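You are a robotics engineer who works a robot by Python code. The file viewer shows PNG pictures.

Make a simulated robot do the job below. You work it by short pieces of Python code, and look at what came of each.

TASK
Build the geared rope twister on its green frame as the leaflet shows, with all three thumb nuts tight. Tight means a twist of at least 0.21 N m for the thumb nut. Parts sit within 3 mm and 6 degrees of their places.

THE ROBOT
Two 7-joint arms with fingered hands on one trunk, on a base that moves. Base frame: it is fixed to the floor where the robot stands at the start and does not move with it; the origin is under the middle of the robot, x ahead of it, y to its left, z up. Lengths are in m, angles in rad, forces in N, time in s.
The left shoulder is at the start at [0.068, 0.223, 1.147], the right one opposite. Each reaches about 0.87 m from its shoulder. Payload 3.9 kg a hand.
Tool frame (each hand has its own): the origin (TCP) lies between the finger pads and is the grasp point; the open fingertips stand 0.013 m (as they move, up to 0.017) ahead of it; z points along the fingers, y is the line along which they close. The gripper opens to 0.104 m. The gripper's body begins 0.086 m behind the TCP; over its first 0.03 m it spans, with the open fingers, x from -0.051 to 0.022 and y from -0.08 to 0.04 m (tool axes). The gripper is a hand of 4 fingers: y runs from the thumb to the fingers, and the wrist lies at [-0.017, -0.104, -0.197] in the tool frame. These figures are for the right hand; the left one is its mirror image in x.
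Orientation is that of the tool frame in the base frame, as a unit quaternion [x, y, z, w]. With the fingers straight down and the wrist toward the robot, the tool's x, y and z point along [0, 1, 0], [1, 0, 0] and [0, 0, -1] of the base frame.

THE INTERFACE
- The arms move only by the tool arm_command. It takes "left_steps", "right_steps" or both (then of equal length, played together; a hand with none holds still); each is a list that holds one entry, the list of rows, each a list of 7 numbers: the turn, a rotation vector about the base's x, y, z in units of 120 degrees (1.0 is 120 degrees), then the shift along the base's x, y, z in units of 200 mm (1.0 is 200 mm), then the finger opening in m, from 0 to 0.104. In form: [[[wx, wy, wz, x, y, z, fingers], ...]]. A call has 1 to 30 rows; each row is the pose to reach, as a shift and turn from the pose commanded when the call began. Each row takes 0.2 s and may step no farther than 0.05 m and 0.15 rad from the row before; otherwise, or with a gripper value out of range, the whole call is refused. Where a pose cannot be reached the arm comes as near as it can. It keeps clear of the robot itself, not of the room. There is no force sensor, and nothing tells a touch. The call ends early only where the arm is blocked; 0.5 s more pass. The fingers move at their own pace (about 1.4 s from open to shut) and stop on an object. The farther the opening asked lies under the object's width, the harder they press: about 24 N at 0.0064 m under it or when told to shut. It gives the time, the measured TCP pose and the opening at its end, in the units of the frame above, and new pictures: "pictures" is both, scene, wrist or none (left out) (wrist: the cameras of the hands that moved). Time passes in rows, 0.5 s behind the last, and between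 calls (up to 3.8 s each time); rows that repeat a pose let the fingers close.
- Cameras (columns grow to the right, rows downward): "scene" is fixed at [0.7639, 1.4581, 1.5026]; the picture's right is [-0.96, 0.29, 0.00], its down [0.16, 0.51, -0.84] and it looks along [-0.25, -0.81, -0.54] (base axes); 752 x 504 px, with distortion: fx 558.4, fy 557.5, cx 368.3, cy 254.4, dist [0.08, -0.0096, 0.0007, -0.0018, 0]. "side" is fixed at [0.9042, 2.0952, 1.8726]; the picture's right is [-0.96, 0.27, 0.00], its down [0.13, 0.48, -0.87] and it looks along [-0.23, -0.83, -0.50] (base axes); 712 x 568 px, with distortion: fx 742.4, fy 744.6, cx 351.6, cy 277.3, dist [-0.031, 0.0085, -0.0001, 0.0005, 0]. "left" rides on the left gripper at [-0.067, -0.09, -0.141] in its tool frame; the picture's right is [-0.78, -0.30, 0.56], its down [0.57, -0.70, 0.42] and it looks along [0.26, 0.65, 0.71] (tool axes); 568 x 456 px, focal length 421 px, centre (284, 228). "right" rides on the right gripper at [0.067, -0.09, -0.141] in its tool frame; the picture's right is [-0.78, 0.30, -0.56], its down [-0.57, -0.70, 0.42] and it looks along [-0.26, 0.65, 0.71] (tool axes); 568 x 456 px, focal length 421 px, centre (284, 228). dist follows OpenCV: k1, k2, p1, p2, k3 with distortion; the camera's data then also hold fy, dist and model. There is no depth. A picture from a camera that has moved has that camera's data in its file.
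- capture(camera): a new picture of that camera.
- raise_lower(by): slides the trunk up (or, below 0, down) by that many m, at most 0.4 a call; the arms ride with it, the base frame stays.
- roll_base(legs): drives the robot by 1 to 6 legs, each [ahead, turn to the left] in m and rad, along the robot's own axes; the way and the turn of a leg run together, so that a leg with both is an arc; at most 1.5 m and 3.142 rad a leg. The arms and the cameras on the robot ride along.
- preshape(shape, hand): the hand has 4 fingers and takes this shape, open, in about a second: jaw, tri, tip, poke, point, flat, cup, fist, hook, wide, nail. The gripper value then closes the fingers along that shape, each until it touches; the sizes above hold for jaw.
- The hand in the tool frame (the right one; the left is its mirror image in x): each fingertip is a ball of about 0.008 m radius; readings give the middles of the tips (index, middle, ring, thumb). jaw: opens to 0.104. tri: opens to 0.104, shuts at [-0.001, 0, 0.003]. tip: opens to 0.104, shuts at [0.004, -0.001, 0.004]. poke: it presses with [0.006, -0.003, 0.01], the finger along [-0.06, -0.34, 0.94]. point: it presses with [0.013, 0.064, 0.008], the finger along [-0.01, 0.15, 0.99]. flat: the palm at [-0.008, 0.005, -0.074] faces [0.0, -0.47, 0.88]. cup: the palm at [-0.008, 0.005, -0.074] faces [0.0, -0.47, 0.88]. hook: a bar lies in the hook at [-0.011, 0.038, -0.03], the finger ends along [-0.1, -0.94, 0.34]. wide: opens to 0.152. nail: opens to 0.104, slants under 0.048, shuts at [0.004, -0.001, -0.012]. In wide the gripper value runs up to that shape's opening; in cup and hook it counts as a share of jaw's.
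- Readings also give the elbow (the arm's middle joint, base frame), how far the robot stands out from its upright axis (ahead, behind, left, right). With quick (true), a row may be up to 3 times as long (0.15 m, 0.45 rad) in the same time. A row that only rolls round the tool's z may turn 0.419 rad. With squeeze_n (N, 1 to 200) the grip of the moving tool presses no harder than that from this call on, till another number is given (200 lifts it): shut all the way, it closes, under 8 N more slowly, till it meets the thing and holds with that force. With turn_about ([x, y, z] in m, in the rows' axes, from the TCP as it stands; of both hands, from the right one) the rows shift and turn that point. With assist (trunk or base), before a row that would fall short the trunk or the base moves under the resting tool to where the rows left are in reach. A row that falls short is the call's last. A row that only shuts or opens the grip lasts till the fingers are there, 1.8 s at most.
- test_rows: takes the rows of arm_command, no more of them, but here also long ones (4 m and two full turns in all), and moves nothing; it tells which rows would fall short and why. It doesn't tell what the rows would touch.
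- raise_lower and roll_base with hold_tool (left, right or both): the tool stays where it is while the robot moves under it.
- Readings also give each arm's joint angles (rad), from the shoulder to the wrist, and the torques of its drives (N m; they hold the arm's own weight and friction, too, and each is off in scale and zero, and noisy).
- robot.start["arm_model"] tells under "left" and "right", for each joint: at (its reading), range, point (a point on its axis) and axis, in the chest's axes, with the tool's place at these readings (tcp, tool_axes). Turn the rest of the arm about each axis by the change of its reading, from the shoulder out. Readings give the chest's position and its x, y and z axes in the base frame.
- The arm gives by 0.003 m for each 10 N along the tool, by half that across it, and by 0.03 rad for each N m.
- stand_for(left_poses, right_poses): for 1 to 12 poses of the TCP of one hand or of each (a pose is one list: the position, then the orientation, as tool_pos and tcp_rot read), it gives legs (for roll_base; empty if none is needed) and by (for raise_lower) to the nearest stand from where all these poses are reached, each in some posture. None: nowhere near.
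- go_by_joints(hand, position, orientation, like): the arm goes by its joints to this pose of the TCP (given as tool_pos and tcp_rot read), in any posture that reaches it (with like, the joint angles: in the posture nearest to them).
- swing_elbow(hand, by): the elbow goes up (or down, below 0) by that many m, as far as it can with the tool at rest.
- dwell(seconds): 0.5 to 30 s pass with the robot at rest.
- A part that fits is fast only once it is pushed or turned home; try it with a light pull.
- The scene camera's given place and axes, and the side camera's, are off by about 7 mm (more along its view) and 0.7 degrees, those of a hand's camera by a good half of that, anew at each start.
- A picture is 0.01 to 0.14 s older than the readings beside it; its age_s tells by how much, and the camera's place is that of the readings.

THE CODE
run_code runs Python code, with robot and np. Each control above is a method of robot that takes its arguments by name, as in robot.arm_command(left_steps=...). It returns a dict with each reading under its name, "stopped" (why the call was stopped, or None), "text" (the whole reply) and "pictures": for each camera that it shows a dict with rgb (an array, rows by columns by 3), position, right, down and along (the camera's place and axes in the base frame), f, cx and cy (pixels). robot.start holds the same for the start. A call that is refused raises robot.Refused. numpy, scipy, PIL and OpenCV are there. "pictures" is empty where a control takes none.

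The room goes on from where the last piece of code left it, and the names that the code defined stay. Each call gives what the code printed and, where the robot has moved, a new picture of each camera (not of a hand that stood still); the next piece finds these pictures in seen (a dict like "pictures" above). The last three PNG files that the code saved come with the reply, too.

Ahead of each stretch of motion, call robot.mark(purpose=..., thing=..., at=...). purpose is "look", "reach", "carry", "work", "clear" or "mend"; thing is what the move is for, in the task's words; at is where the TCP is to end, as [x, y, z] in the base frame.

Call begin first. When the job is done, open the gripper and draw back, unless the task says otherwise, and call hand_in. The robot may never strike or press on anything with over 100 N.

Request:
begin()

```text
The code runs in /workdir/runs/start0.
time: 0.0
left_tool_pos: [0.35, 0.4966, 1.1203]
left_tcp_rot: [0.707, 0.707, -0.001, 0.0]
left_finger_gap: 0.1035
left_shape: jaw
left_fingertips: [[-0.0124, 0.0589, 0.0028], [0.0106, 0.0604, 0.0041], [0.0345, 0.0601, -0.0002], [0.0004, -0.06, 0.0011]]
left_joint angles: [-0.089, 1.011, 1.038, 2.257, 1.395, -1.99, 0.188]
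left_joint torques: [4.39, 10.78, 5.54, 1.4, -0.44, 0.75, 0.01]
left_elbow: [0.0662, 0.4836, 1.0205]
right_tool_pos: [0.4888, 0.069, 1.1563]
right_tcp_rot: [0.707, 0.707, 0.0, 0.0]
right_finger_gap: 0.1039
right_shape: jaw
right_fingertips: [[0.0124, 0.0594, 0.0033], [-0.011, 0.0597, 0.004], [-0.0347, 0.0594, 0.0005], [-0.0002, -0.0596, 0.001]]
right_joint angles: [1.843, 0.731, -1.07, 1.642, -1.808, 1.693, -1.871]
right_joint torques: [9.58, 4.1, 8.1, -2.78, -0.17, -0.19, 0.16]
right_elbow: [0.3504, -0.2815, 1.283]
trunk travel left (down, up): [-0.6, 0.34]
robot x, y, heading: [0.003, -0.002, 0.005]
stands out: [0.566, 0.235, 0.552, 0.348]
chest position: [0.0009, 0.0001, 1.1476]
chest axes: [[1.0, 0.0, -0.0001], [0.0, 1.0, -0.0002], [0.0001, 0.0002, 1.0]]
at 0 s; pictures: scene, right, left, side
```

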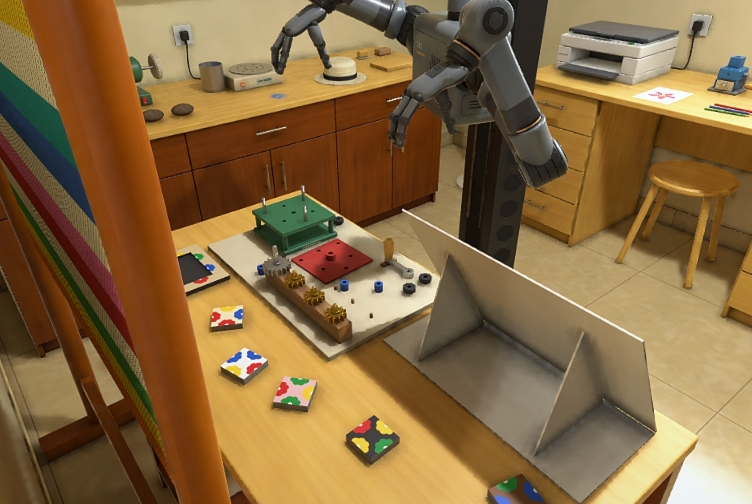

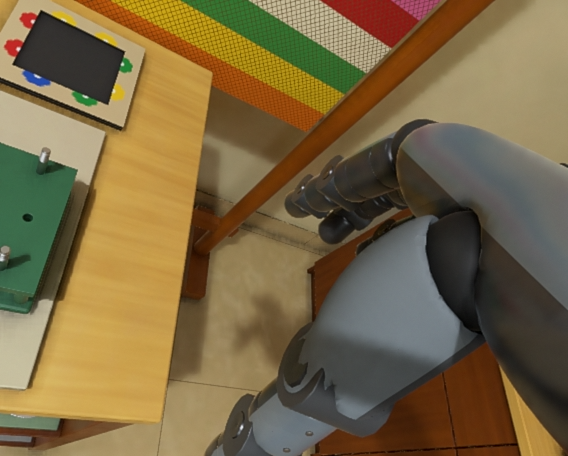

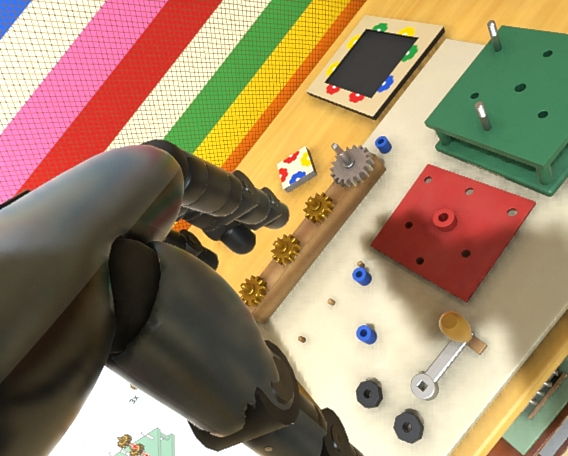

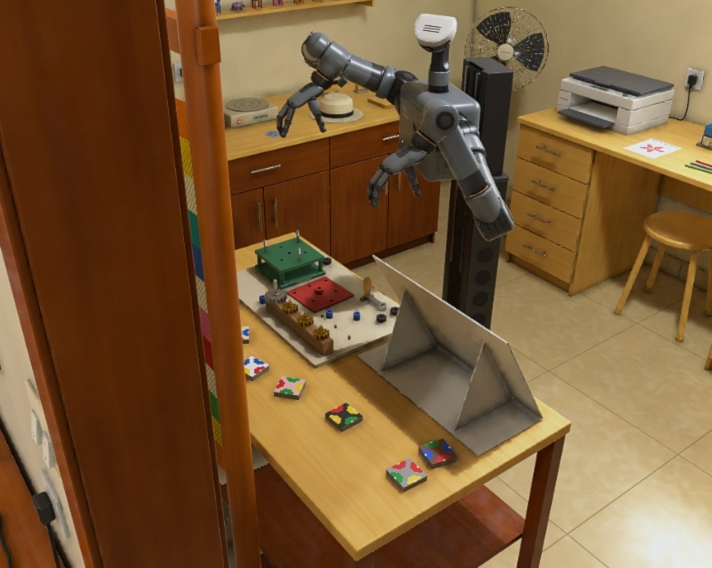

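```python
import numpy as np, cv2, json
from PIL import Image
print(robot.start.keys())
for k,v in robot.start['pictures'].items():
    print(k,{kk:(vv if kk!='rgb' else vv.shape) for kk,vv in v.items()})
print(json.dumps(robot.start['arm_model'],default=lambda o:o.tolist()))
def crop(img,box,s,name):
    x0,y0,x1,y1=box
    im=Image.fromarray(img[y0:y1,x0:x1]).resize((int((x1-x0)*s),int((y1-y0)*s)),Image.LANCZOS); im.save(name)
P=robot.start['pictures']
crop(P['scene']['rgb'],(190,170,460,370),5,'a.png')
crop(P['left']['rgb'],(220,0,568,456),3,'b.png')
crop(P['side']['rgb'],(230,220,420,380),6,'c.png')
print([m for m in dir(robot) if not m.startswith('_')])
```

```text
dict_keys(['stopped', 'text', 'time', 'left_tool_pos', 'left_tcp_rot', 'left_finger_gap', 'left_shape', 'left_fingertips', 'left_joint angles', 'left_joint torques', 'left_elbow', 'right_tool_pos', 'right_tcp_rot', 'right_finger_gap', 'right_shape', 'right_fingertips', 'right_joint angles', 'right_joint torques', 'right_elbow', 'trunk travel left (down, up)', 'robot x, y, heading', 'stands out', 'chest position', 'chest axes', 'pictures', 'arm_model'])
scene {'position': array([0.7639, 1.4581, 1.5026]), 'right': array([-0.9559,  0.2937,  0.    ]), 'down': array([ 0.1571,  0.5115, -0.8448]), 'along': array([-0.2481, -0.8076, -0.5351]), 'f': 558.4, 'cx': 368.3, 'cy': 254.4, 'fy': 557.5, 'dist': array([ 0.08  , -0.0096,  0.0007, -0.0018,  0.    ]), 'model': 'radial', 'age_s': 0.045, 'rgb': (504, 752, 3)}
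right {'position': array([0.3981, 0.1362, 1.2956]), 'right': array([ 0.2973, -0.7757,  0.5567]), 'down': array([-0.702 , -0.5728, -0.4232]), 'along': array([ 0.6471, -0.265 , -0.7148]), 'f': 421.4, 'cx': 284.0, 'cy': 228.0, 'age_s': 0.049, 'rgb': (456, 568, 3)}
left {'position': array([0.2593, 0.4284, 1.2603]), 'right': array([-0.2964, -0.7765, -0.5561]), 'down': array([-0.701 ,  0.5723, -0.4256]), 'along': array([ 0.6487,  0.2636, -0.7139]), 'f': 421.4, 'cx': 284.0, 'cy': 228.0, 'age_s': 0.045, 'rgb': (456, 568, 3)}
side {'position': array([0.9042, 2.0952, 1.8726]), 'right': array([-0.9636,  0.2674,  0.    ]), 'down': array([ 0.1339,  0.4824, -0.8656]), 'along': array([-0.2315, -0.8341, -0.5007]), 'f': 742.4, 'cx': 351.6, 'cy': 277.3, 'fy': 744.6, 'dist': array([-0.031 ,  0.0085, -0.0001,  0.0005,  0.    ]), 'model': 'radial', 'age_s': 0.035, 'rgb': (568, 712, 3)}
{"left": {"at": [-0.08866, 1.01055, 1.03812, 2.25636, 1.39365, -1.9888, 0.1878], "range": [[-1.15192, 2.96706], [-0.40143, 2.56563], [-2.56563, 2.56563], [0.03491, 2.51327], [-2.86234, 2.86234], [-2.00713, 2.00713], [-3.00197, 3.00197]], "point": [[0.0698, 0.1533, 0.0001], [0.068, 0.2228, 0.0002], [0.0622, 0.2963, -0.0456], [0.0652, 0.4816, -0.1322], [0.1256, 0.4914, -0.0372], [0.2443, 0.5123, 0.1702], [0.2774, 0.5123, 0.1262]], "axis": [[0.0, -0.9553, -0.2957], [0.9961, 0.0262, -0.0845], [0.0671, -0.8464, 0.5284], [0.8288, -0.2476, -0.5018], [-0.4725, 0.1708, -0.8646], [-0.1491, -0.9824, -0.1126], [-0.602, -0.0001, 0.7985]], "slides": [false, false, false, false, false, false, false], "tcp": [0.3488, 0.4955, -0.0264], "tool_axes": [[0.0001, 1.0, 0.0002], [1.0, -0.0001, 0.0002], [0.0002, 0.0002, -1.0]]}, "right": {"at": [1.84272, 0.73077, -1.07041, 1.64235, -1.80851, 1.69262, -1.87082], "range": [[-1.15192, 2.96706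], [-0.40143, 2.56563], [-2.56563, 2.56563], [0.03491, 2.51327], [-2.86234, 2.86234], [-2.00713, 2.00713], [-3.00197, 3.00197]], "point": [[0.0698, -0.1537, 0.0001], [0.0896, -0.2155, 0.0249], [0.1655, -0.2439, 0.0559], [0.3494, -0.2824, 0.137], [0.3934, -0.1868, 0.1781], [0.3837, 0.0512, 0.2062], [0.4168, 0.0512, 0.1622]], "axis": [[0.0, -0.9554, 0.2954], [0.2686, -0.2845, -0.9203], [0.8752, -0.3268, 0.3566], [-0.4287, -0.1828, 0.8848], [0.1609, 0.9482, 0.2738], [-0.763, 0.2955, -0.5749], [0.6019, 0.0004, -0.7986]], "slides": [false, false, false, false, false, false, false], "tcp": [0.4882, 0.0681, 0.0096], "tool_axes": [[-0.0003, 1.0, 0.0003], [1.0, 0.0003, 0.0], [0.0, 0.0003, -1.0]]}}
['Refused', 'start']
at 0 s; pictures: a.png, b.png, c.png
```

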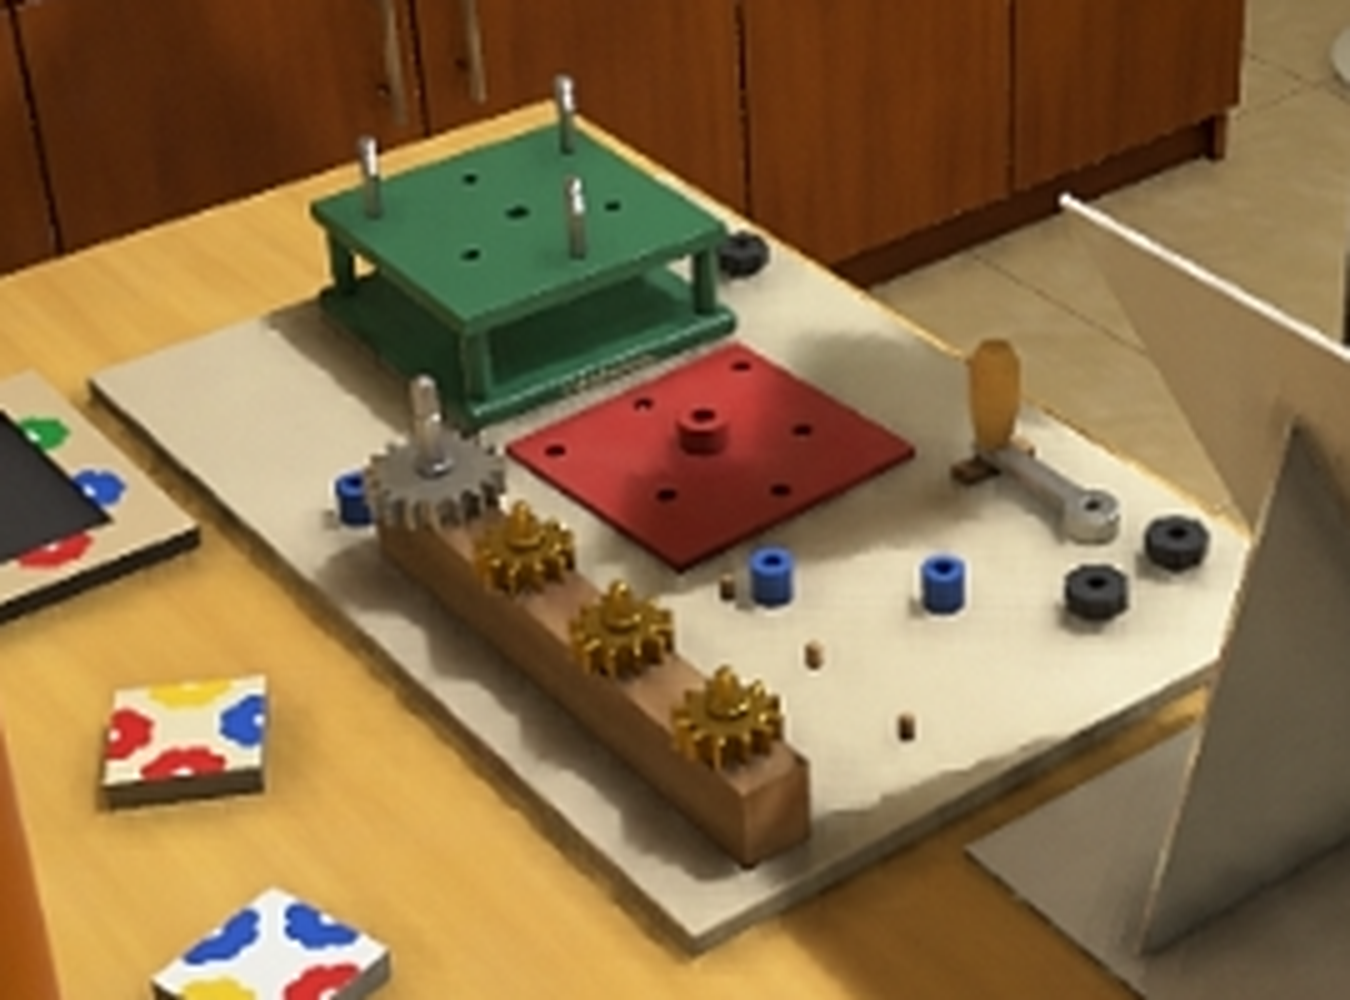

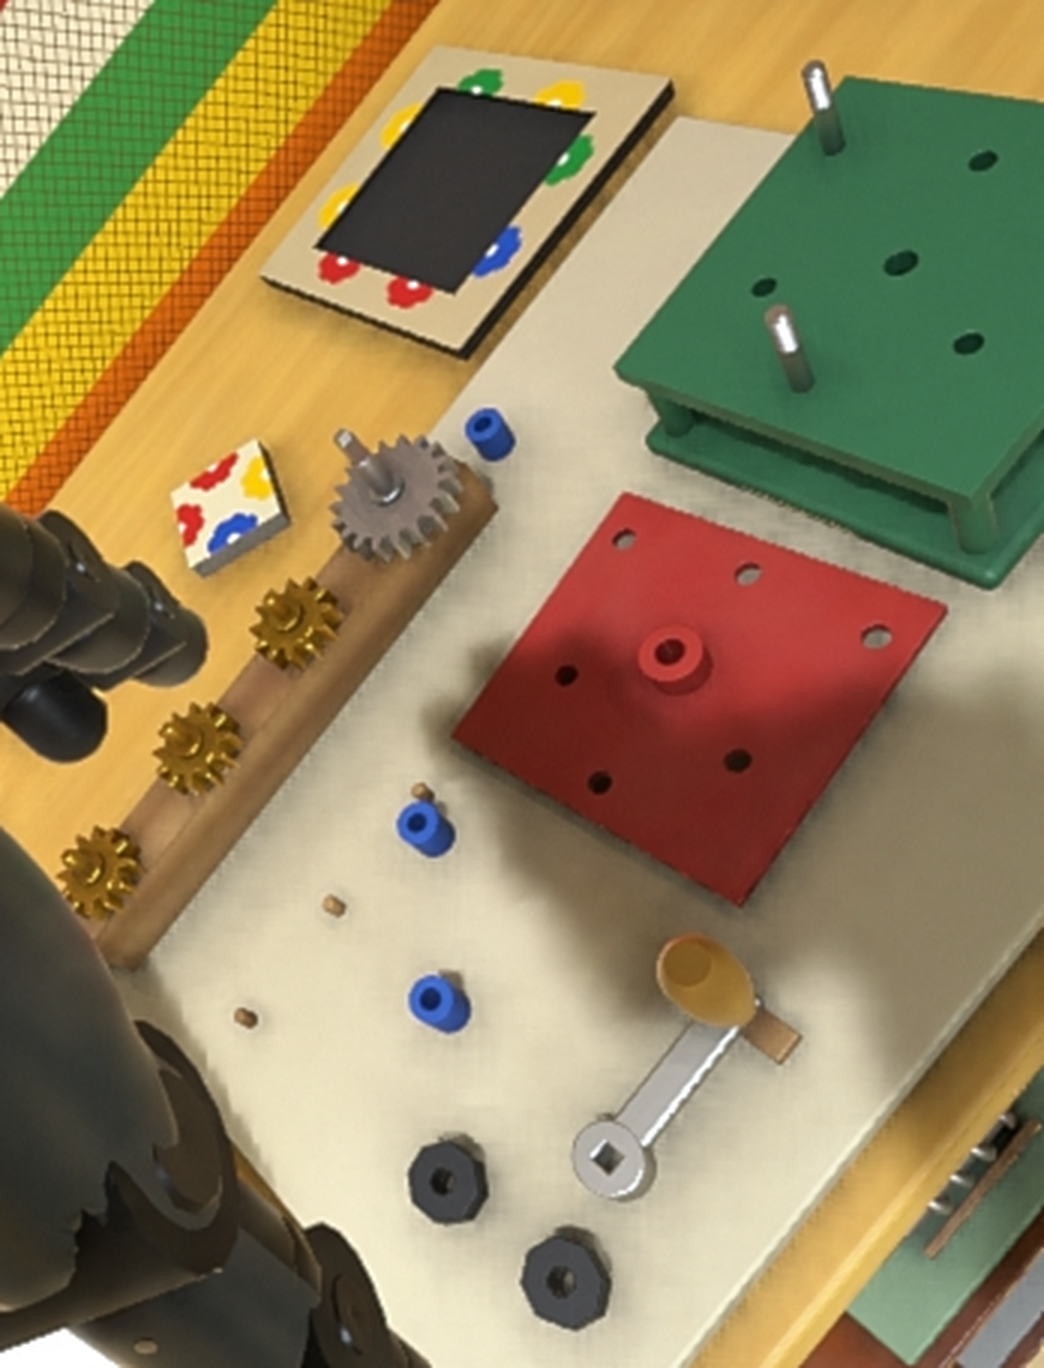

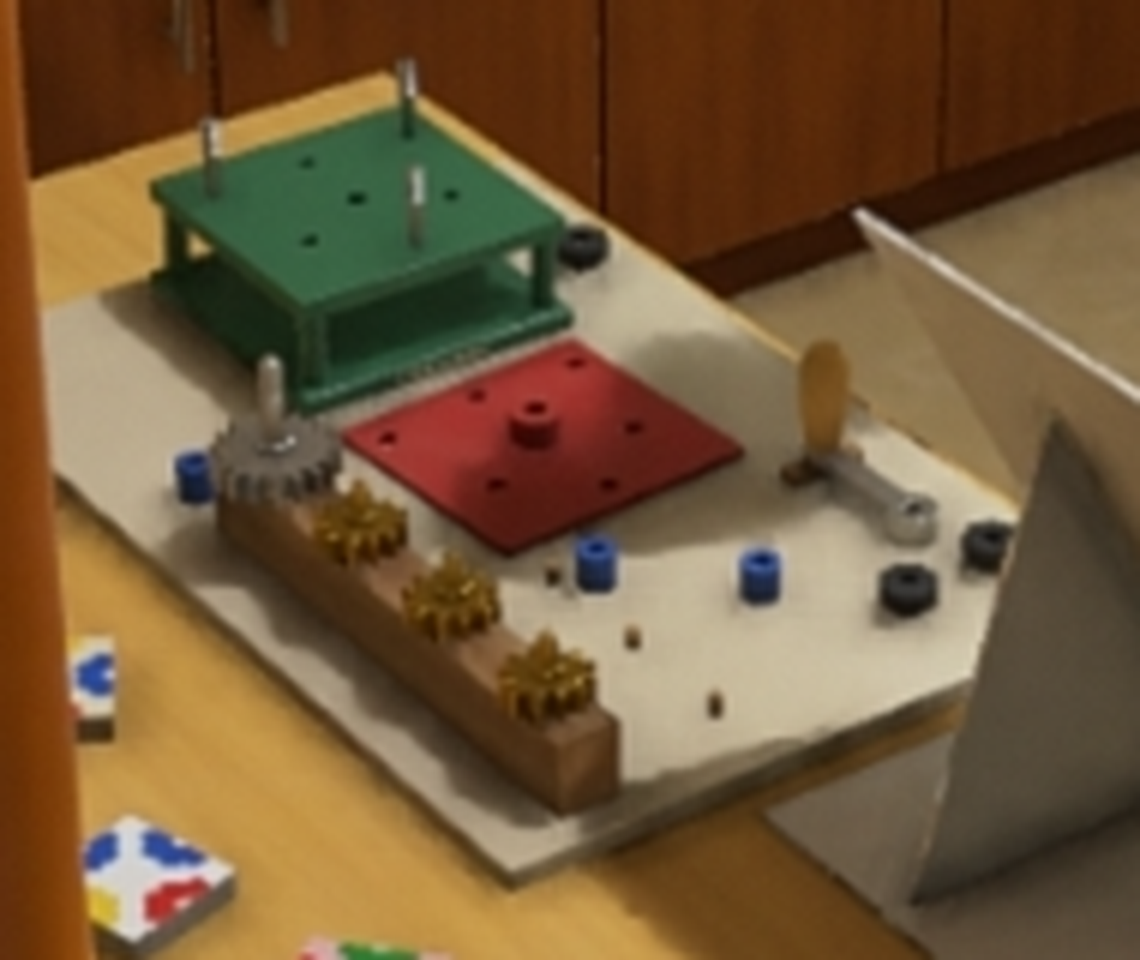

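```python
from scipy.spatial.transform import Rotation as Rot
from scipy.optimize import least_squares
np.set_printoptions(precision=4,suppress=True,linewidth=160)
def camR(c):
    R=np.array([c['right'],c['down'],c['along']],float)
    U,S,Vt=np.linalg.svd(R); return U@Vt
def Kd(c):
    K=np.array([[c['f'],0,c['cx']],[0,c.get('fy',c['f']),c['cy']],[0,0,1.]])
    d=np.array(c.get('dist',np.zeros(5)),float); return K,d
def ray(c,uv):
    K,d=Kd(c)
    n=cv2.undistortPoints(np.array([[uv]],float),K,d)[0,0]
    r=camR(c).T@np.array([n[0],n[1],1.]); return np.array(c['position'],float),r/np.linalg.norm(r)
def proj(c,X):
    K,d=Kd(c); X=np.atleast_2d(np.array(X,float))
    Xc=(X-np.array(c['position']))@camR(c).T
    x=Xc[:,0]/Xc[:,2]; y=Xc[:,1]/Xc[:,2]; r2=x*x+y*y
    f=1+d[0]*r2+d[1]*r2*r2+d[4]*r2**3
    xd=x*f+2*d[2]*x*y+d[3]*(r2+2*x*x); yd=y*f+d[2]*(r2+2*y*y)+2*d[3]*x*y
    return np.stack([K[0,0]*xd+K[0,2],K[1,1]*yd+K[1,2]],1)
def onz(c,uv,z):
    o,r=ray(c,uv); return o+r*(z-o[2])/r[2]
def tri(obs):
    A=np.zeros((3,3));b=np.zeros(3);rs=[]
    for c,uv in obs:
        o,r=ray(c,uv);M=np.eye(3)-np.outer(r,r);A+=M;b+=M@o;rs.append((o,M))
    X=np.linalg.solve(A,b); return X,[round(float(np.linalg.norm(M@(X-o))),4) for o,M in rs]
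S=lambda x,y:(190+(x+.5)/5-.5,170+(y+.5)/5-.5)
L=lambda x,y:(220+(x+.5)/3-.5,(y+.5)/3-.5)
D=lambda x,y:(230+(x+.5)/6-.5,220+(y+.5)/6-.5)
pts={'hc':((517,212),(900,263),(357,198)),'h1':((470,179),(983,160),(307,162)),'h2':((612,206),(968,343),(451,194)),'h3':((470,255),(763,287),(309,240)),
'studFtop':((367,140),(814,68),(210,122)),'studLtop':((573,180),(778,314),(416,170)),'studFb':((374,214),(833,148),(213,196)),'studLb':((577,254),(801,384),(416,244)),
'boss':((702,415),(670,652),(535,407)),'pc1':((506,450),(624,492),(341,435)),'pc2':((738,343),(947,607),(572,338)),'pc3':((915,450),(742,903),(744,449)),'pc4':((682,566),(453,735),(508,549)),
'sp1':((772,560),(418,823),(596,546)),'sp2':((943,566),(430,999),(760,560)),'sp3':((355,484),(485,427),(194,463)),
'n1':((1096,582),(443,1180),(908,576)),'n2':((1177,535),(562,1280),(990,533)),'crk':((1094,502),(606,1158),(913,508)),
'suntop':((424,381),(344,438),(270,358)),'p1':((522,505),(281,608),(358,485)),'p2':((620,583),(177,735),(449,557)),'p3':((727,668),(80,864),(547,635)),
'knob':((994,345),(686,960),(822,345)),'matc':((90,381),(680,117),None)}
for k,(a,b,c) in pts.items():
    obs=[(P['scene'],S(*a)),(P['left'],L(*b))]
    if c: obs.append((P['side'],D(*c)))
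    print(k,*tri(obs))
print('leaf')
for a,b in [((403,210),(373,256)),((644,339),(507,339)),((656,431),(541,418)),((584,503),(476,453)),((384,340),(358,355)),((697,436),(571,422))]:
    print(tri([(P['scene'],a),(P['side'],b)]), onz(P['scene'],a,0.76))
crop(P['left']['rgb'],(0,340,240,456),5,'a.png')
```

```text
hc [0.5811 0.2651 0.8728] [0.0071, 0.0063, 0.0092]
h1 [0.597  0.2223 0.8722] [0.007, 0.0057, 0.0094]
h2 [0.5367 0.2726 0.8728] [0.0067, 0.0062, 0.0087]
h3 [0.6103 0.2998 0.8725] [0.007, 0.0063, 0.0094]
studFtop [0.646  0.2455 0.9114] [0.0071, 0.0063, 0.0099]
studLtop [0.5619 0.3157 0.9115] [0.0066, 0.0061, 0.0084]
studFb [0.6467 0.2461 0.8724] [0.0073, 0.0066, 0.01]
studLb [0.5627 0.3161 0.8731] [0.0065, 0.0065, 0.0084]
boss [0.5268 0.4047 0.8312] [0.0064, 0.0062, 0.008]
pc1 [0.6131 0.379  0.8143] [0.0072, 0.0049, 0.0089]
pc2 [0.4897 0.3227 0.8162] [0.0061, 0.006, 0.0078]
pc3 [0.4368 0.4372 0.8151] [0.0056, 0.005, 0.0066]
pc4 [0.5596 0.4934 0.8152] [0.0063, 0.0049, 0.0083]
sp1 [0.5262 0.5208 0.8288] [0.0058, 0.0058, 0.0076]
sp2 [0.46   0.5481 0.8293] [0.0047, 0.0052, 0.0061]
sp3 [0.6836 0.4067 0.8262] [0.0068, 0.0069, 0.0098]
n1 [0.4015 0.5733 0.8268] [0.0051, 0.0042, 0.0059]
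n2 [0.3565 0.5504 0.8269] [0.0052, 0.0039, 0.006]
crk [0.3821 0.519  0.8267] [0.0038, 0.004, 0.0046]
suntop [0.6542 0.4559 0.9027] [0.0069, 0.0075, 0.0103]
p1 [0.6274 0.5186 0.8736] [0.0055, 0.0092, 0.0092]
p2 [0.6021 0.5841 0.8748] [0.0052, 0.0085, 0.0087]
p3 [0.5757 0.6477 0.8738] [0.0051, 0.0081, 0.0079]
knob [0.4068 0.4581 0.8771] [0.0054, 0.0052, 0.0062]
matc [0.7939 0.2441 0.7972] [0.0006, 0.0006]
leaf
(array([0.4428, 0.6236, 1.0356]), [0.003, 0.003]) [0.2559 0.1406 0.76  ]
(array([0.326 , 1.0837, 1.0853]), [0.0024, 0.0024]) [-0.0099  0.7963  0.76  ]
(array([0.1923, 1.0362, 0.8308]), [0.0023, 0.0023]) [0.1289 0.9898 0.76  ]
(array([0.3792, 1.119 , 0.8547]), [0.003, 0.003]) [0.319  1.0679 0.76  ]
(array([0.5243, 0.7746, 0.8732]), [0.0018, 0.0018]) [0.4835 0.6524 0.76  ]
(array([0.1255, 1.0483, 0.8134]), [0.0016, 0.0016]) [0.0738 1.0153 0.76  ]
at 0 s; pictures: a.png
```

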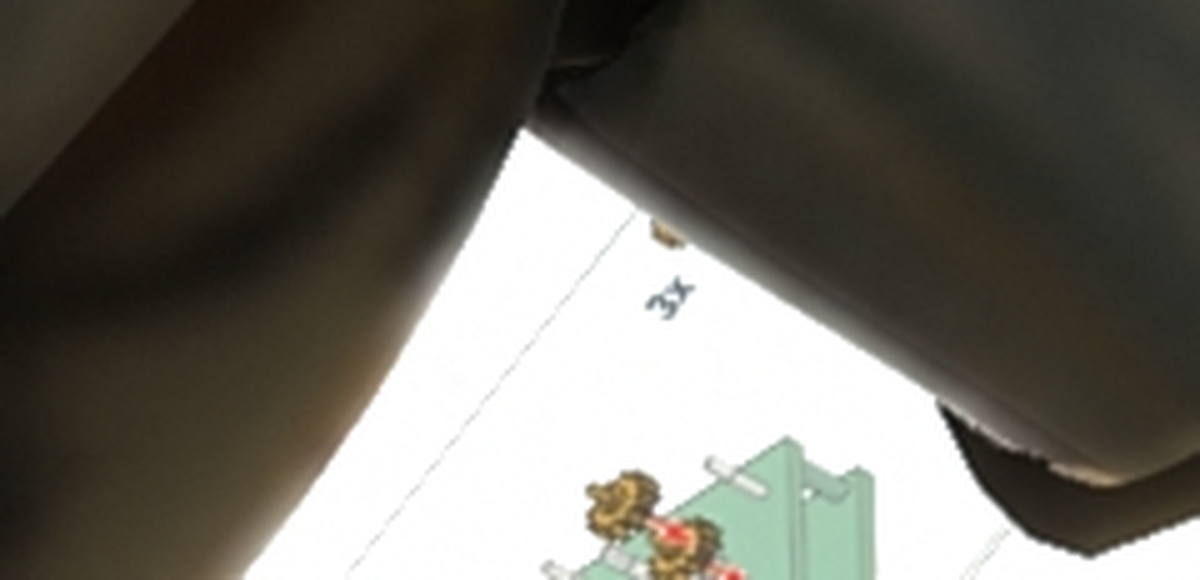

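```python
AM=robot.start['arm_model']
def fk_chest(h,q,full=False):
    m=AM[h]; R=np.eye(3); t=np.zeros(3); pts=[];axs=[]
    for i in range(7):
        a=np.array(m['axis'][i]);a=a/np.linalg.norm(a); p=np.array(m['point'][i])
        pts.append(R@p+t); axs.append(R@a)
        Ri=Rot.from_rotvec(a*(q[i]-m['at'][i])).as_matrix()
        t=R@(p-Ri@p)+t; R=R@Ri
    T=np.array(m['tool_axes']).T
    if full: return R@np.array(m['tcp'])+t,R@T,np.array(pts),np.array(axs)
    return R@np.array(m['tcp'])+t,R@T
st=robot.start
def chest(s): return np.array(s['chest position']),np.array(s['chest axes']).T
def ik(h,p,R,q0,ch=None,iters=60,margin=0.03,wc=0.0):
    cp,cR=ch if ch is not None else chest(st)
    p=cR.T@(np.array(p)-cp); R=cR.T@R
    lo,hi=np.array(AM[h]['range']).T; lo=lo+margin;hi=hi-margin
    q=np.clip(np.array(q0,float),lo,hi)
    for it in range(iters):
        pp,RR,pts,axs=fk_chest(h,q,True)
        e=np.r_[p-pp,0.2*Rot.from_matrix(R@RR.T).as_rotvec()]
        if np.linalg.norm(e)<2e-5: break
        J=np.vstack([np.cross(axs,pp-pts).T,0.2*axs.T])
        free=np.ones(7,bool)
        for k in range(3):
            Jf=J*free; dq=Jf.T@np.linalg.solve(Jf@Jf.T+1e-5*np.eye(6),e)
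            bad=((q+dq>hi)&(q>=hi-1e-6))|((q+dq<lo)&(q<=lo+1e-6))
            if not (bad&free).any(): break
            free&=~bad
        m=np.abs(dq).max()
        if m>0.3: dq*=0.3/m
        q=np.clip(q+dq,lo,hi)
    return q,np.linalg.norm(e)
def pose(h,s=None):
    s=s or st
    return np.array(s[h+'_tool_pos']),Rot.from_quat(s[h+'_tcp_rot']).as_matrix()
for h in ('left','right'):
    p,R=pose(h); c=P[h]
    print(h,R.T@(c['position']-p),camR(c)@R)
    print(fk_chest(h,st[h+'_joint angles'])[0]+chest(st)[0],p)
    pp,RR,pts,axs=fk_chest(h,st[h+'_joint angles'],True); print('j7 in tool',RR.T@axs[6],RR.T@(pts[6]-pp),RR.T@(pts[5]-pp))
crop(P['scene']['rgb'],(370,190,720,504),4,'a.png')
crop(P['side']['rgb'],(340,240,590,480),5,'b.png')
crop(P['left']['rgb'],(0,0,568,456),2,'c.png')
```

```text
left [-0.0684 -0.0909 -0.1398] [[-0.7757 -0.2956  0.5576]
 [ 0.5729 -0.7004  0.4258]
 [ 0.2646  0.6497  0.7126]]
[0.3494 0.4953 1.1211] [0.35   0.4966 1.1203]
j7 in tool [-0.     -0.6018 -0.7986] [ 0.0168 -0.0714 -0.1526] [ 0.0168 -0.1045 -0.1966]
right [ 0.0672 -0.0907 -0.1393] [[-0.7757  0.2973 -0.5567]
 [-0.5728 -0.702   0.4232]
 [-0.265   0.6471  0.7148]]
[0.4891 0.0681 1.1575] [0.4888 0.069  1.1563]
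j7 in tool [-0.      0.6019  0.7986] [-0.0168 -0.0714 -0.1526] [-0.0168 -0.1045 -0.1966]
at 0 s; pictures: a.png, b.png, c.png
```

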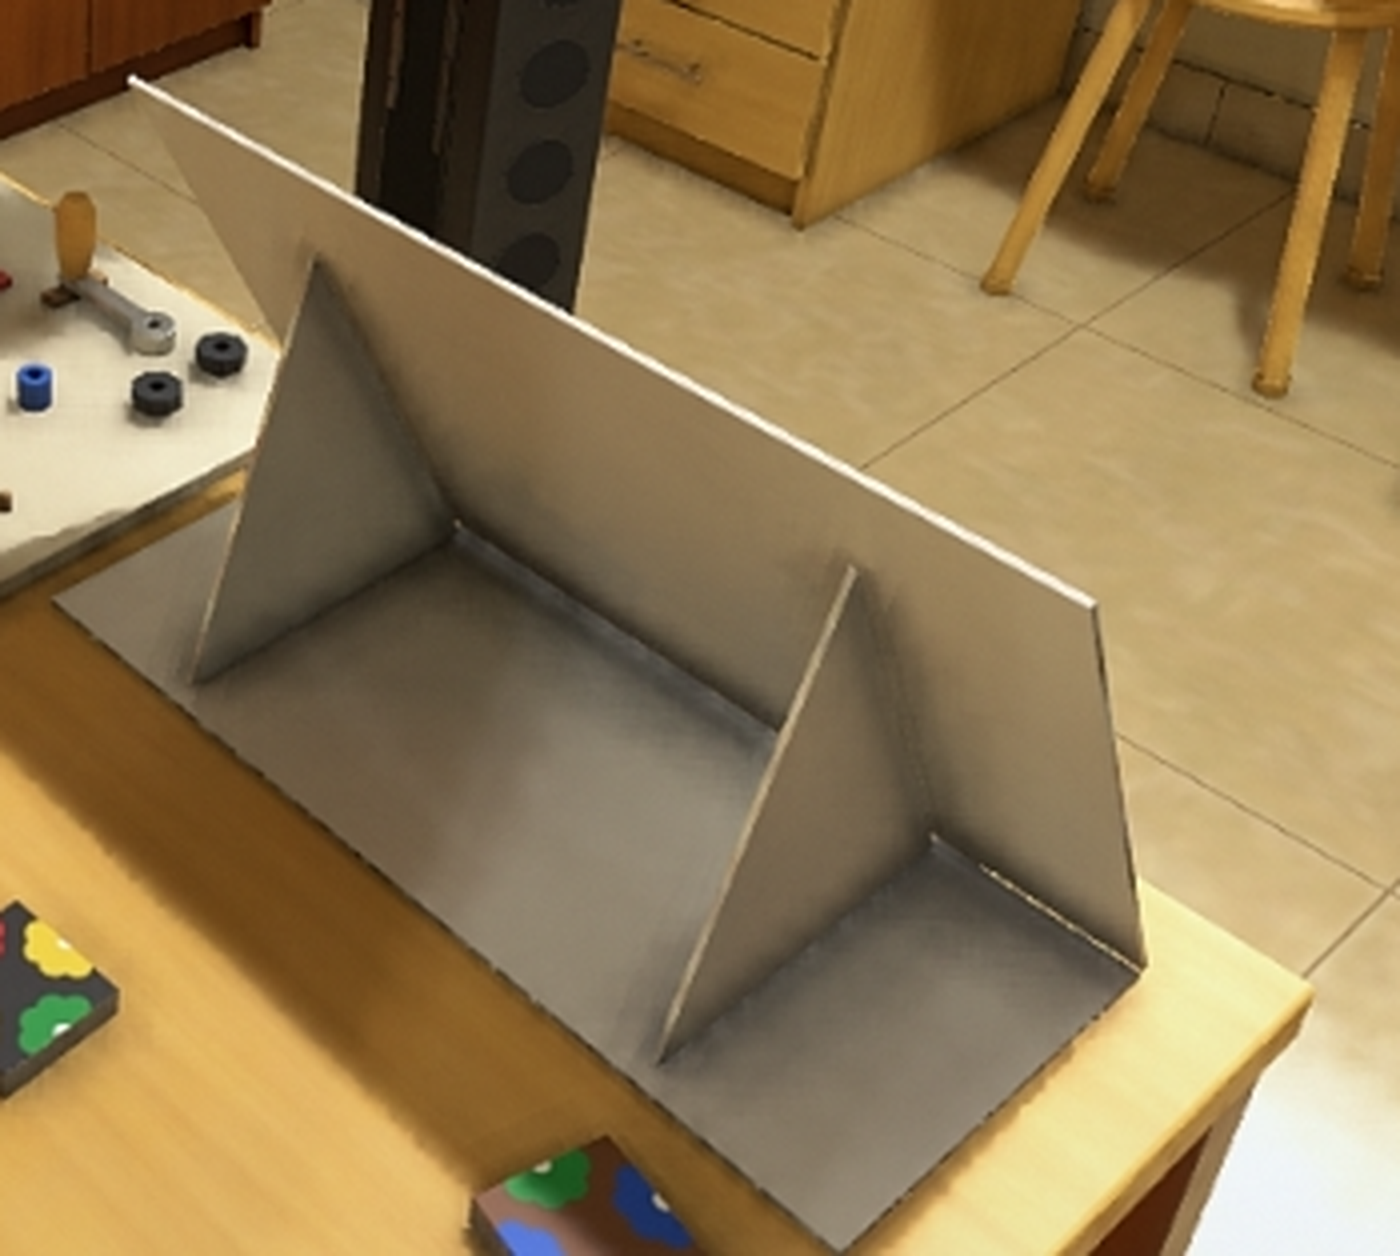

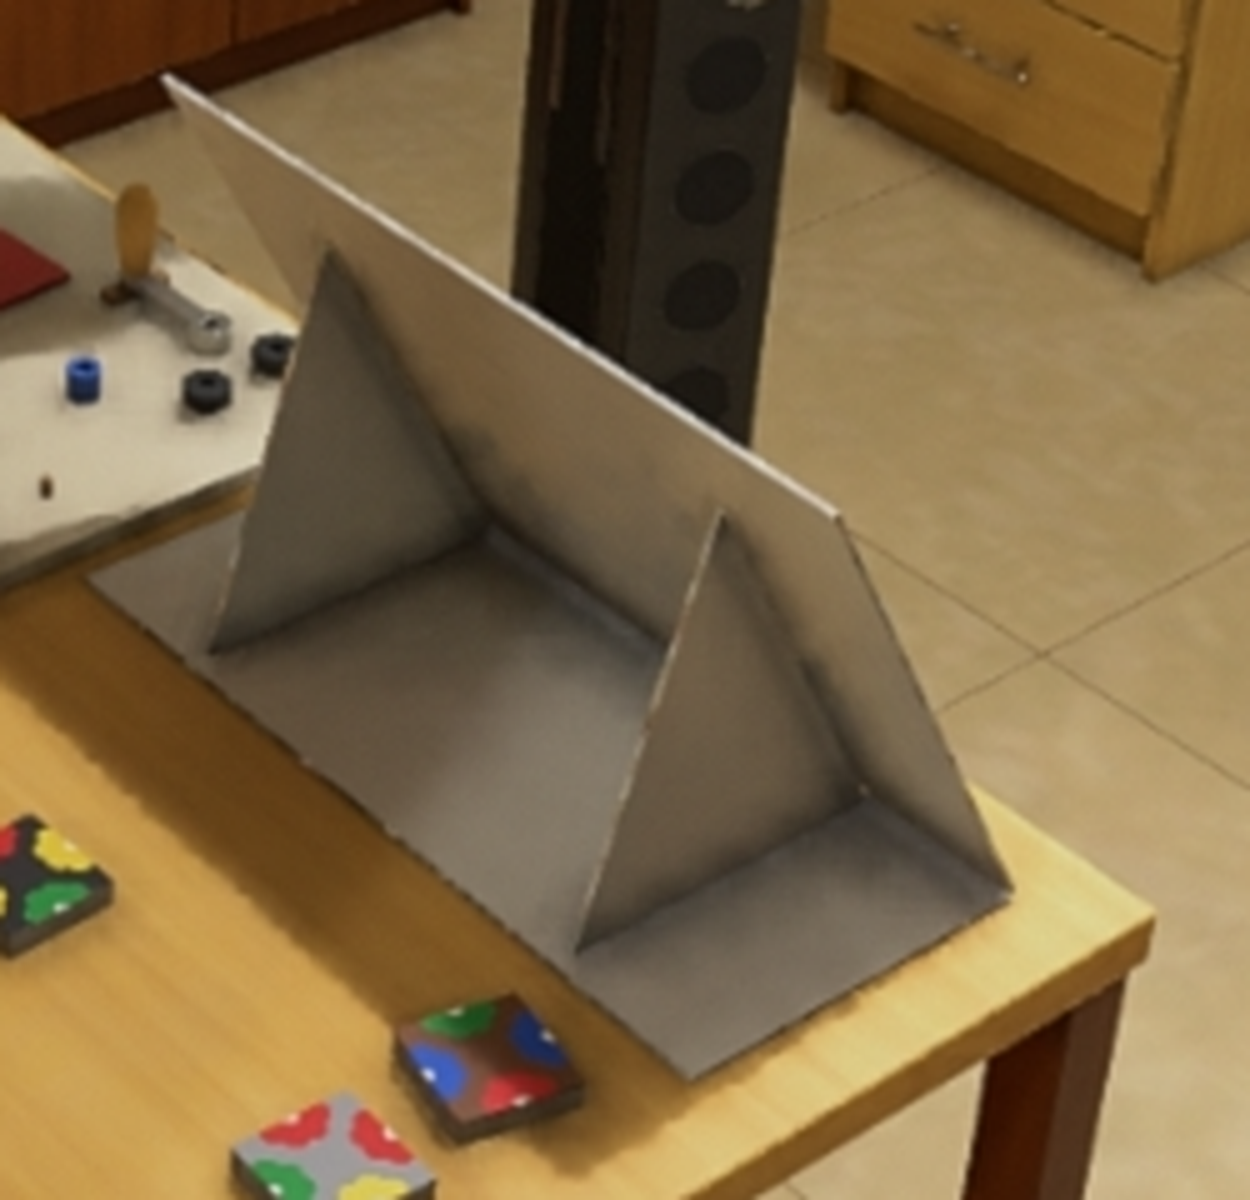

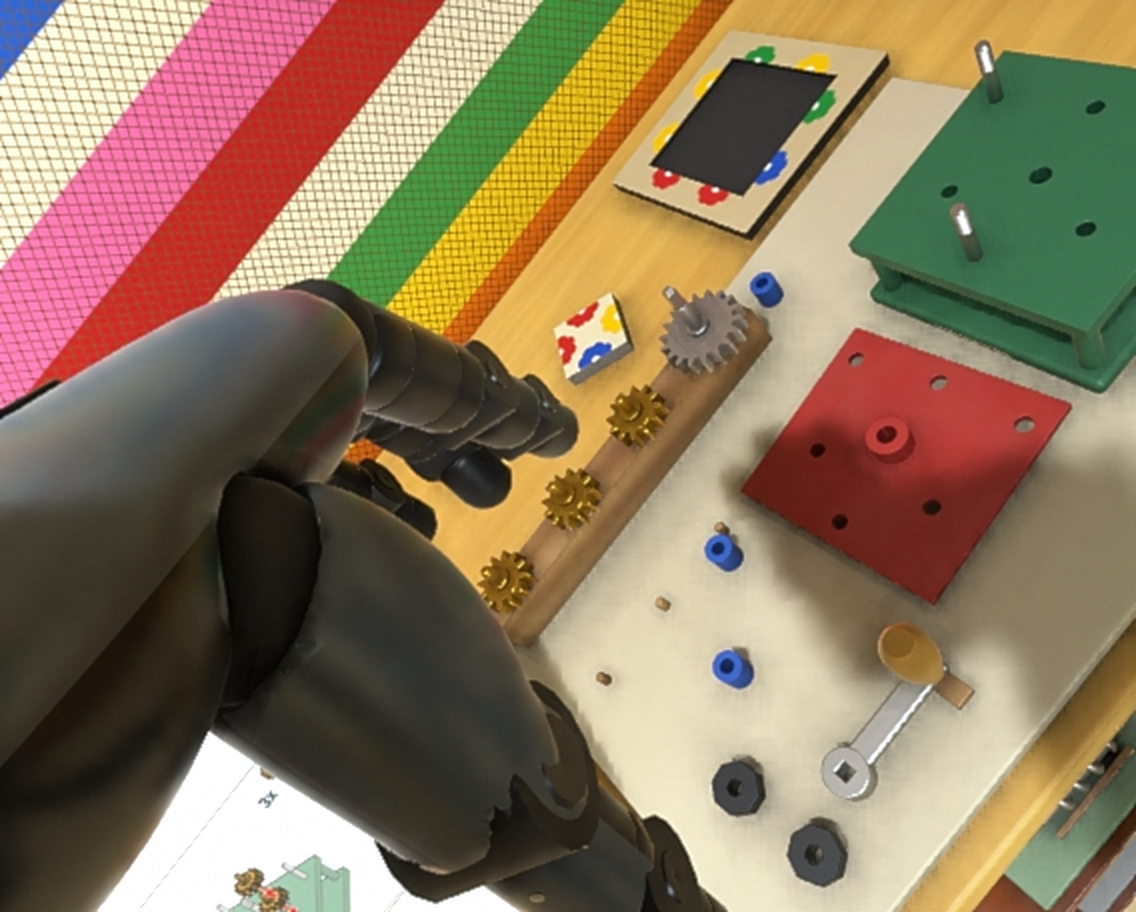

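```python
Sa=lambda x,y:(370+(x+.5)/4-.5,190+(y+.5)/4-.5)
sc=P['scene']
b1=onz(sc,Sa(1143,968),0.805); b2=onz(sc,Sa(838,1252),0.805); b3=onz(sc,Sa(52,602),0.805)
b0=b1+(b3-b2); print(b0,b1,b2,b3)
w=(b1-b0); print(np.linalg.norm(w),np.degrees(np.arctan2(w[1],w[0])))
o,r0=ray(sc,Sa(131,79)); o,r1=ray(sc,Sa(1096,605))
t=np.linalg.lstsq(np.c_[r1,-r0],w,rcond=None)[0]; t1=o+t[0]*r1; t0=o+t[1]*r0; print(t0,t1)
LC=np.array([b0,b1,t1,t0])
mask=np.zeros((456,568),np.uint8)
cv2.fillPoly(mask,[np.array([(0,200),(150,135),(240,170),(292,205),(270,300),(310,385),(370,456),(0,456)])],1)
from scipy.ndimage import distance_transform_edt as edt, map_coordinates
free=np.pad(1-mask,200); sd=edt(free)-edt(1-free)
pL,RL=pose('left'); camt=RL.T@(P['left']['position']-pL); camRt=camR(P['left'])@RL
def handcam(p,R): 
    Rc=camRt@R.T
    return dict(position=p+R@camt,right=Rc[0],down=Rc[1],along=Rc[2],f=421.4,cx=284,cy=228)
g=np.array([b0+(b1-b0)*a+(t0-b0)*b for a in np.linspace(0,1,7) for b in np.linspace(0,1,4)])
nrm=np.cross(t0-b0,b1-b0);nrm/=np.linalg.norm(nrm);print(nrm)
q0=np.array(st['left_joint angles']); cp,cR=chest(st)
lo,hi=np.array(AM['left']['range']).T
def cost(q):
    p,R,pts,_=fk_chest('left',q,True); p=p+cp
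    c=handcam(p,R); uv=proj(c,g)
    s=map_coordinates(sd,[uv[:,1]+200,uv[:,0]+200],order=1,mode='nearest')
    G=uv.reshape(7,4,2); su=np.linalg.norm(np.diff(G,axis=0),axis=2)/(np.linalg.norm(w)/6*1000); sv=np.linalg.norm(np.diff(G,axis=1),axis=2)/(np.linalg.norm(t0-b0)/3*1000)
    return np.r_[np.minimum(s-5,0)*0.1,(1.0-su.ravel())*2,(1.0-sv.ravel())*2,(q-q0)*0.5,min(0,(p-b0)@nrm-0.13)*100,min(0,p[2]-1.0)*100]
rng=np.random.default_rng(0);res=[]
for i in range(25):
    qi=np.clip(q0+rng.normal(0,0.6,7),lo+0.06,hi-0.06)
    r=least_squares(cost,qi,bounds=(lo+0.05,hi-0.05),max_nfev=80); res.append((r.cost,r.x))
res.sort(key=lambda x:x[0])
for c_,q in res[:6]:
    p,R,pts,_=fk_chest('left',q,True);p=p+cp
    print(round(c_,2),q,p,Rot.from_matrix(R@RL.T).as_rotvec(),'elb',pts[3]+cp,'wr',pts[5]+cp); print(proj(handcam(p,R),LC).round().tolist())
```

```text
[0.3203 0.6304 0.805 ] [0.1692 1.0189 0.805 ] [0.3519 1.0893 0.805 ] [0.5031 0.7008 0.805 ]
0.41683688057545576 111.26083741278829
[0.4678 0.6872 1.0694] [0.3161 1.0754 1.0703]
[-0.7999 -0.3113  0.5131]
2.45 [-0.2699  0.3124  2.113   1.8809  1.4331 -1.9116  1.2343] [0.0032 0.6631 0.9996] [-1.7128 -0.6977  1.6097] elb [-0.0265  0.3317  0.895 ] wr [-0.2031  0.5945  1.0506]
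[[300.0, 362.0], [291.0, 22.0], [565.0, 1.0], [564.0, 367.0]]
2.7 [-0.5625 -0.0199  1.8657  2.1197  1.6795 -1.5087  1.3032] [0.0201 0.6275 0.9983] [-1.6963 -0.7761  1.6551] elb [-0.0987  0.2306  0.9071] wr [-0.1804  0.5432  1.0488]
[[295.0, 352.0], [299.0, 15.0], [563.0, 2.0], [565.0, 363.0]]
2.96 [-0.44    1.2315  1.5387  1.8521  1.1299 -1.9566 -1.0774] [0.1936 0.7227 1.2354] [ 0.8063  0.1824 -0.3276] elb [-0.0004  0.5009  1.0946] wr [0.1094 0.6124 1.4103]
[[564.0, 0.0], [564.0, 359.0], [326.0, 404.0], [262.0, 57.0]]
3.04 [-0.9933  0.8863  1.4498  0.7241  2.236  -1.6066  0.662 ] [-0.0236  0.783   0.9982] [-1.7305 -0.4725  1.4385] elb [-0.1326  0.4337  1.0912] wr [-0.2406  0.7657  1.048 ]
[[316.0, 391.0], [259.0, 60.0], [559.0, 1.0], [565.0, 368.0]]
5.26 [-0.9162  0.9393  1.8272  1.9073  1.4625 -1.9416  2.0281] [0.1271 0.6955 1.2034] [-1.2058 -0.3675  2.1886] elb [-0.1206  0.4444  1.0939] wr [-0.0016  0.6261  1.3721]
[[304.0, 368.0], [316.0, 80.0], [564.0, 2.0], [563.0, 441.0]]
5.77 [ 0.3867  1.7639  0.2045  1.3423  1.1744 -1.8771 -0.9773] [0.3711 0.7222 1.2491] [ 0.722   0.5775 -0.4481] elb [0.1148 0.5013 1.2229] wr [0.3675 0.6111 1.4427]
[[565.0, 2.0], [561.0, 332.0], [385.0, 455.0], [301.0, 85.0]]
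at 0 s; pictures: none, as the robot has not moved
```

```python
from scipy.spatial.transform import Slerp
U=2*np.pi/3
cmd={h:[*pose(h),0.104] for h in ('left','right')}
LOG=[]; SHOTS=[]
SHOTS.append(dict(h='left',pic=P['left'],s=st,tag='start')); SHOTS.append(dict(h='right',pic=P['right'],s=st,tag='start'))
def seg(a,b,dl=0.04,da=0.13,n=None):
    (p0,R0,g0),(p1,R1,g1)=a,b
    rv=Rot.from_matrix(R1@R0.T).as_rotvec()
    if n is None: n=max(1,int(np.ceil(max(np.linalg.norm(np.array(p1)-p0)/dl,np.linalg.norm(rv)/da)-1e-9)))
    return [(p0+(np.array(p1)-p0)*k/n,Rot.from_rotvec(rv*k/n).as_matrix()@R0,g0+(g1-g0)*k/n) for k in range(1,n+1)]
def rows_of(h,poses,base=None):
    p0,R0,_=base or cmd[h]; out=[]; prev=np.zeros(3)
    for p,R,g in poses:
        rv=Rot.from_matrix(R@R0.T).as_rotvec()
        out.append([*(rv/U),*((np.array(p)-p0)/0.2),float(np.clip(g,0,0.104))])
    return [[[float(x) for x in r] for r in out]]
def report(h,r):
    p,R=pose(h,r)
    print(f"t={r['time']:.1f} {h} pos",p,'err',(p-cmd[h][0])*1000,'rot err',Rot.from_matrix(R@cmd[h][1].T).as_rotvec(),'gap',r[h+'_finger_gap'],'stopped',r['stopped'])
    print('   q',np.array(r[h+'_joint angles']),'tau',np.array(r[h+'_joint torques']),'chest',r['chest position'])
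def play(h,poses,pictures='none',tag=None,quiet=False,**kw):
    global st
    r=robot.arm_command(**{h+'_steps':rows_of(h,poses)},pictures=pictures,**kw)
    cmd[h]=[np.array(poses[-1][0],float),poses[-1][1],poses[-1][2]]; st=r; LOG.append((h,tag,cmd[h],r))
    if h in r['pictures']: SHOTS.append(dict(h=h,pic=r['pictures'][h],s=r,tag=tag))
    if not quiet or r['stopped']: report(h,r)
    if r['stopped']: print(r['text'])
    return r
def test(h,poses):
    r=robot.test_rows(**{h+'_steps':rows_of(h,poses)}); print(r['text']); return r
q=res[2][1]; p,R=fk_chest('left',q); p=p+cp
look=(p,R,0.104)
ps=seg(cmd['left'],look); print(len(ps)); tr=test('left',ps)
```

```text
8
every row is in reach
left fingertips at the last pose, as now bent (base frame): [[0.243, 0.703, 1.209], [0.252, 0.719, 1.224], [0.261, 0.731, 1.242], [0.136, 0.736, 1.252]]
at 0 s; pictures: scene, side
```

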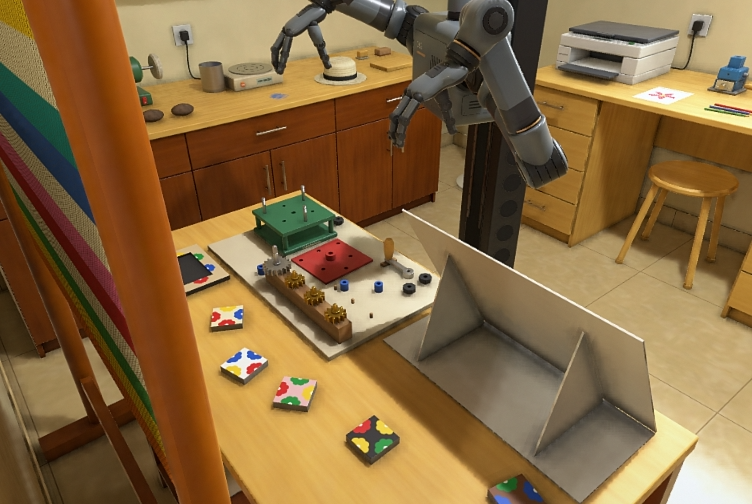

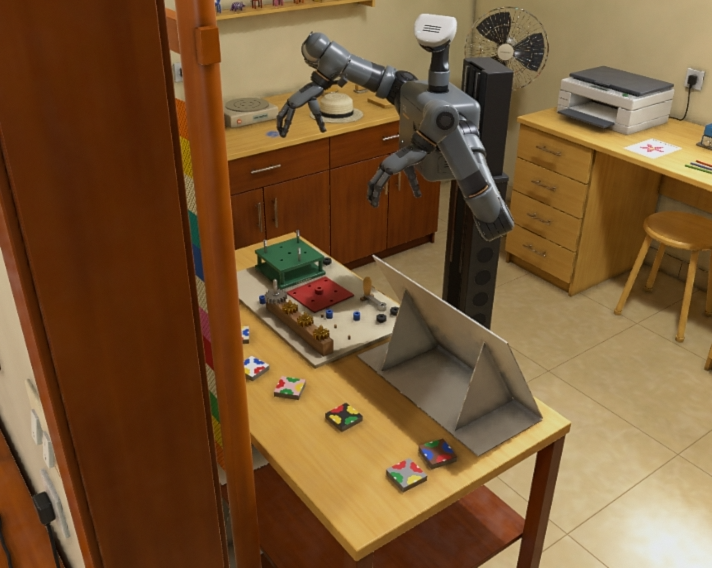

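```python
robot.mark(purpose='look',thing='leaflet',at=[float(x) for x in look[0]])
r=play('left',ps,pictures='wrist',tag='leaflet')
c=r['pictures']['left']
def rectify(c,name,s=3):
    uv=proj(c,LC).astype(np.float32); W,H=417*s,308*s; m=25*s
    Hm=cv2.getPerspectiveTransform(uv,np.float32([[W+m,H+m],[m,H+m],[m,m],[W+m,m]]))
    im=cv2.warpPerspective(c['rgb'],Hm,(W+2*m,H+2*m),flags=cv2.INTER_LANCZOS4); Image.fromarray(im).save(name); return im
leaf=rectify(c,'a.png')
```

```text
t=2.2 left pos [0.1932 0.7205 1.2356] err [-0.433  -2.2041  0.1595] rot err [ 0.0001 -0.0015  0.0003] gap 0.1035 stopped None
   q [-0.798  1.201  1.676  1.874  1.318 -1.763 -1.004] tau [-2.23  9.38  6.77  1.26 -0.69  0.8   0.08] chest [0.0008, -0.0002, 1.1497]
at 2 s; pictures: scene, left, side, a.png
```

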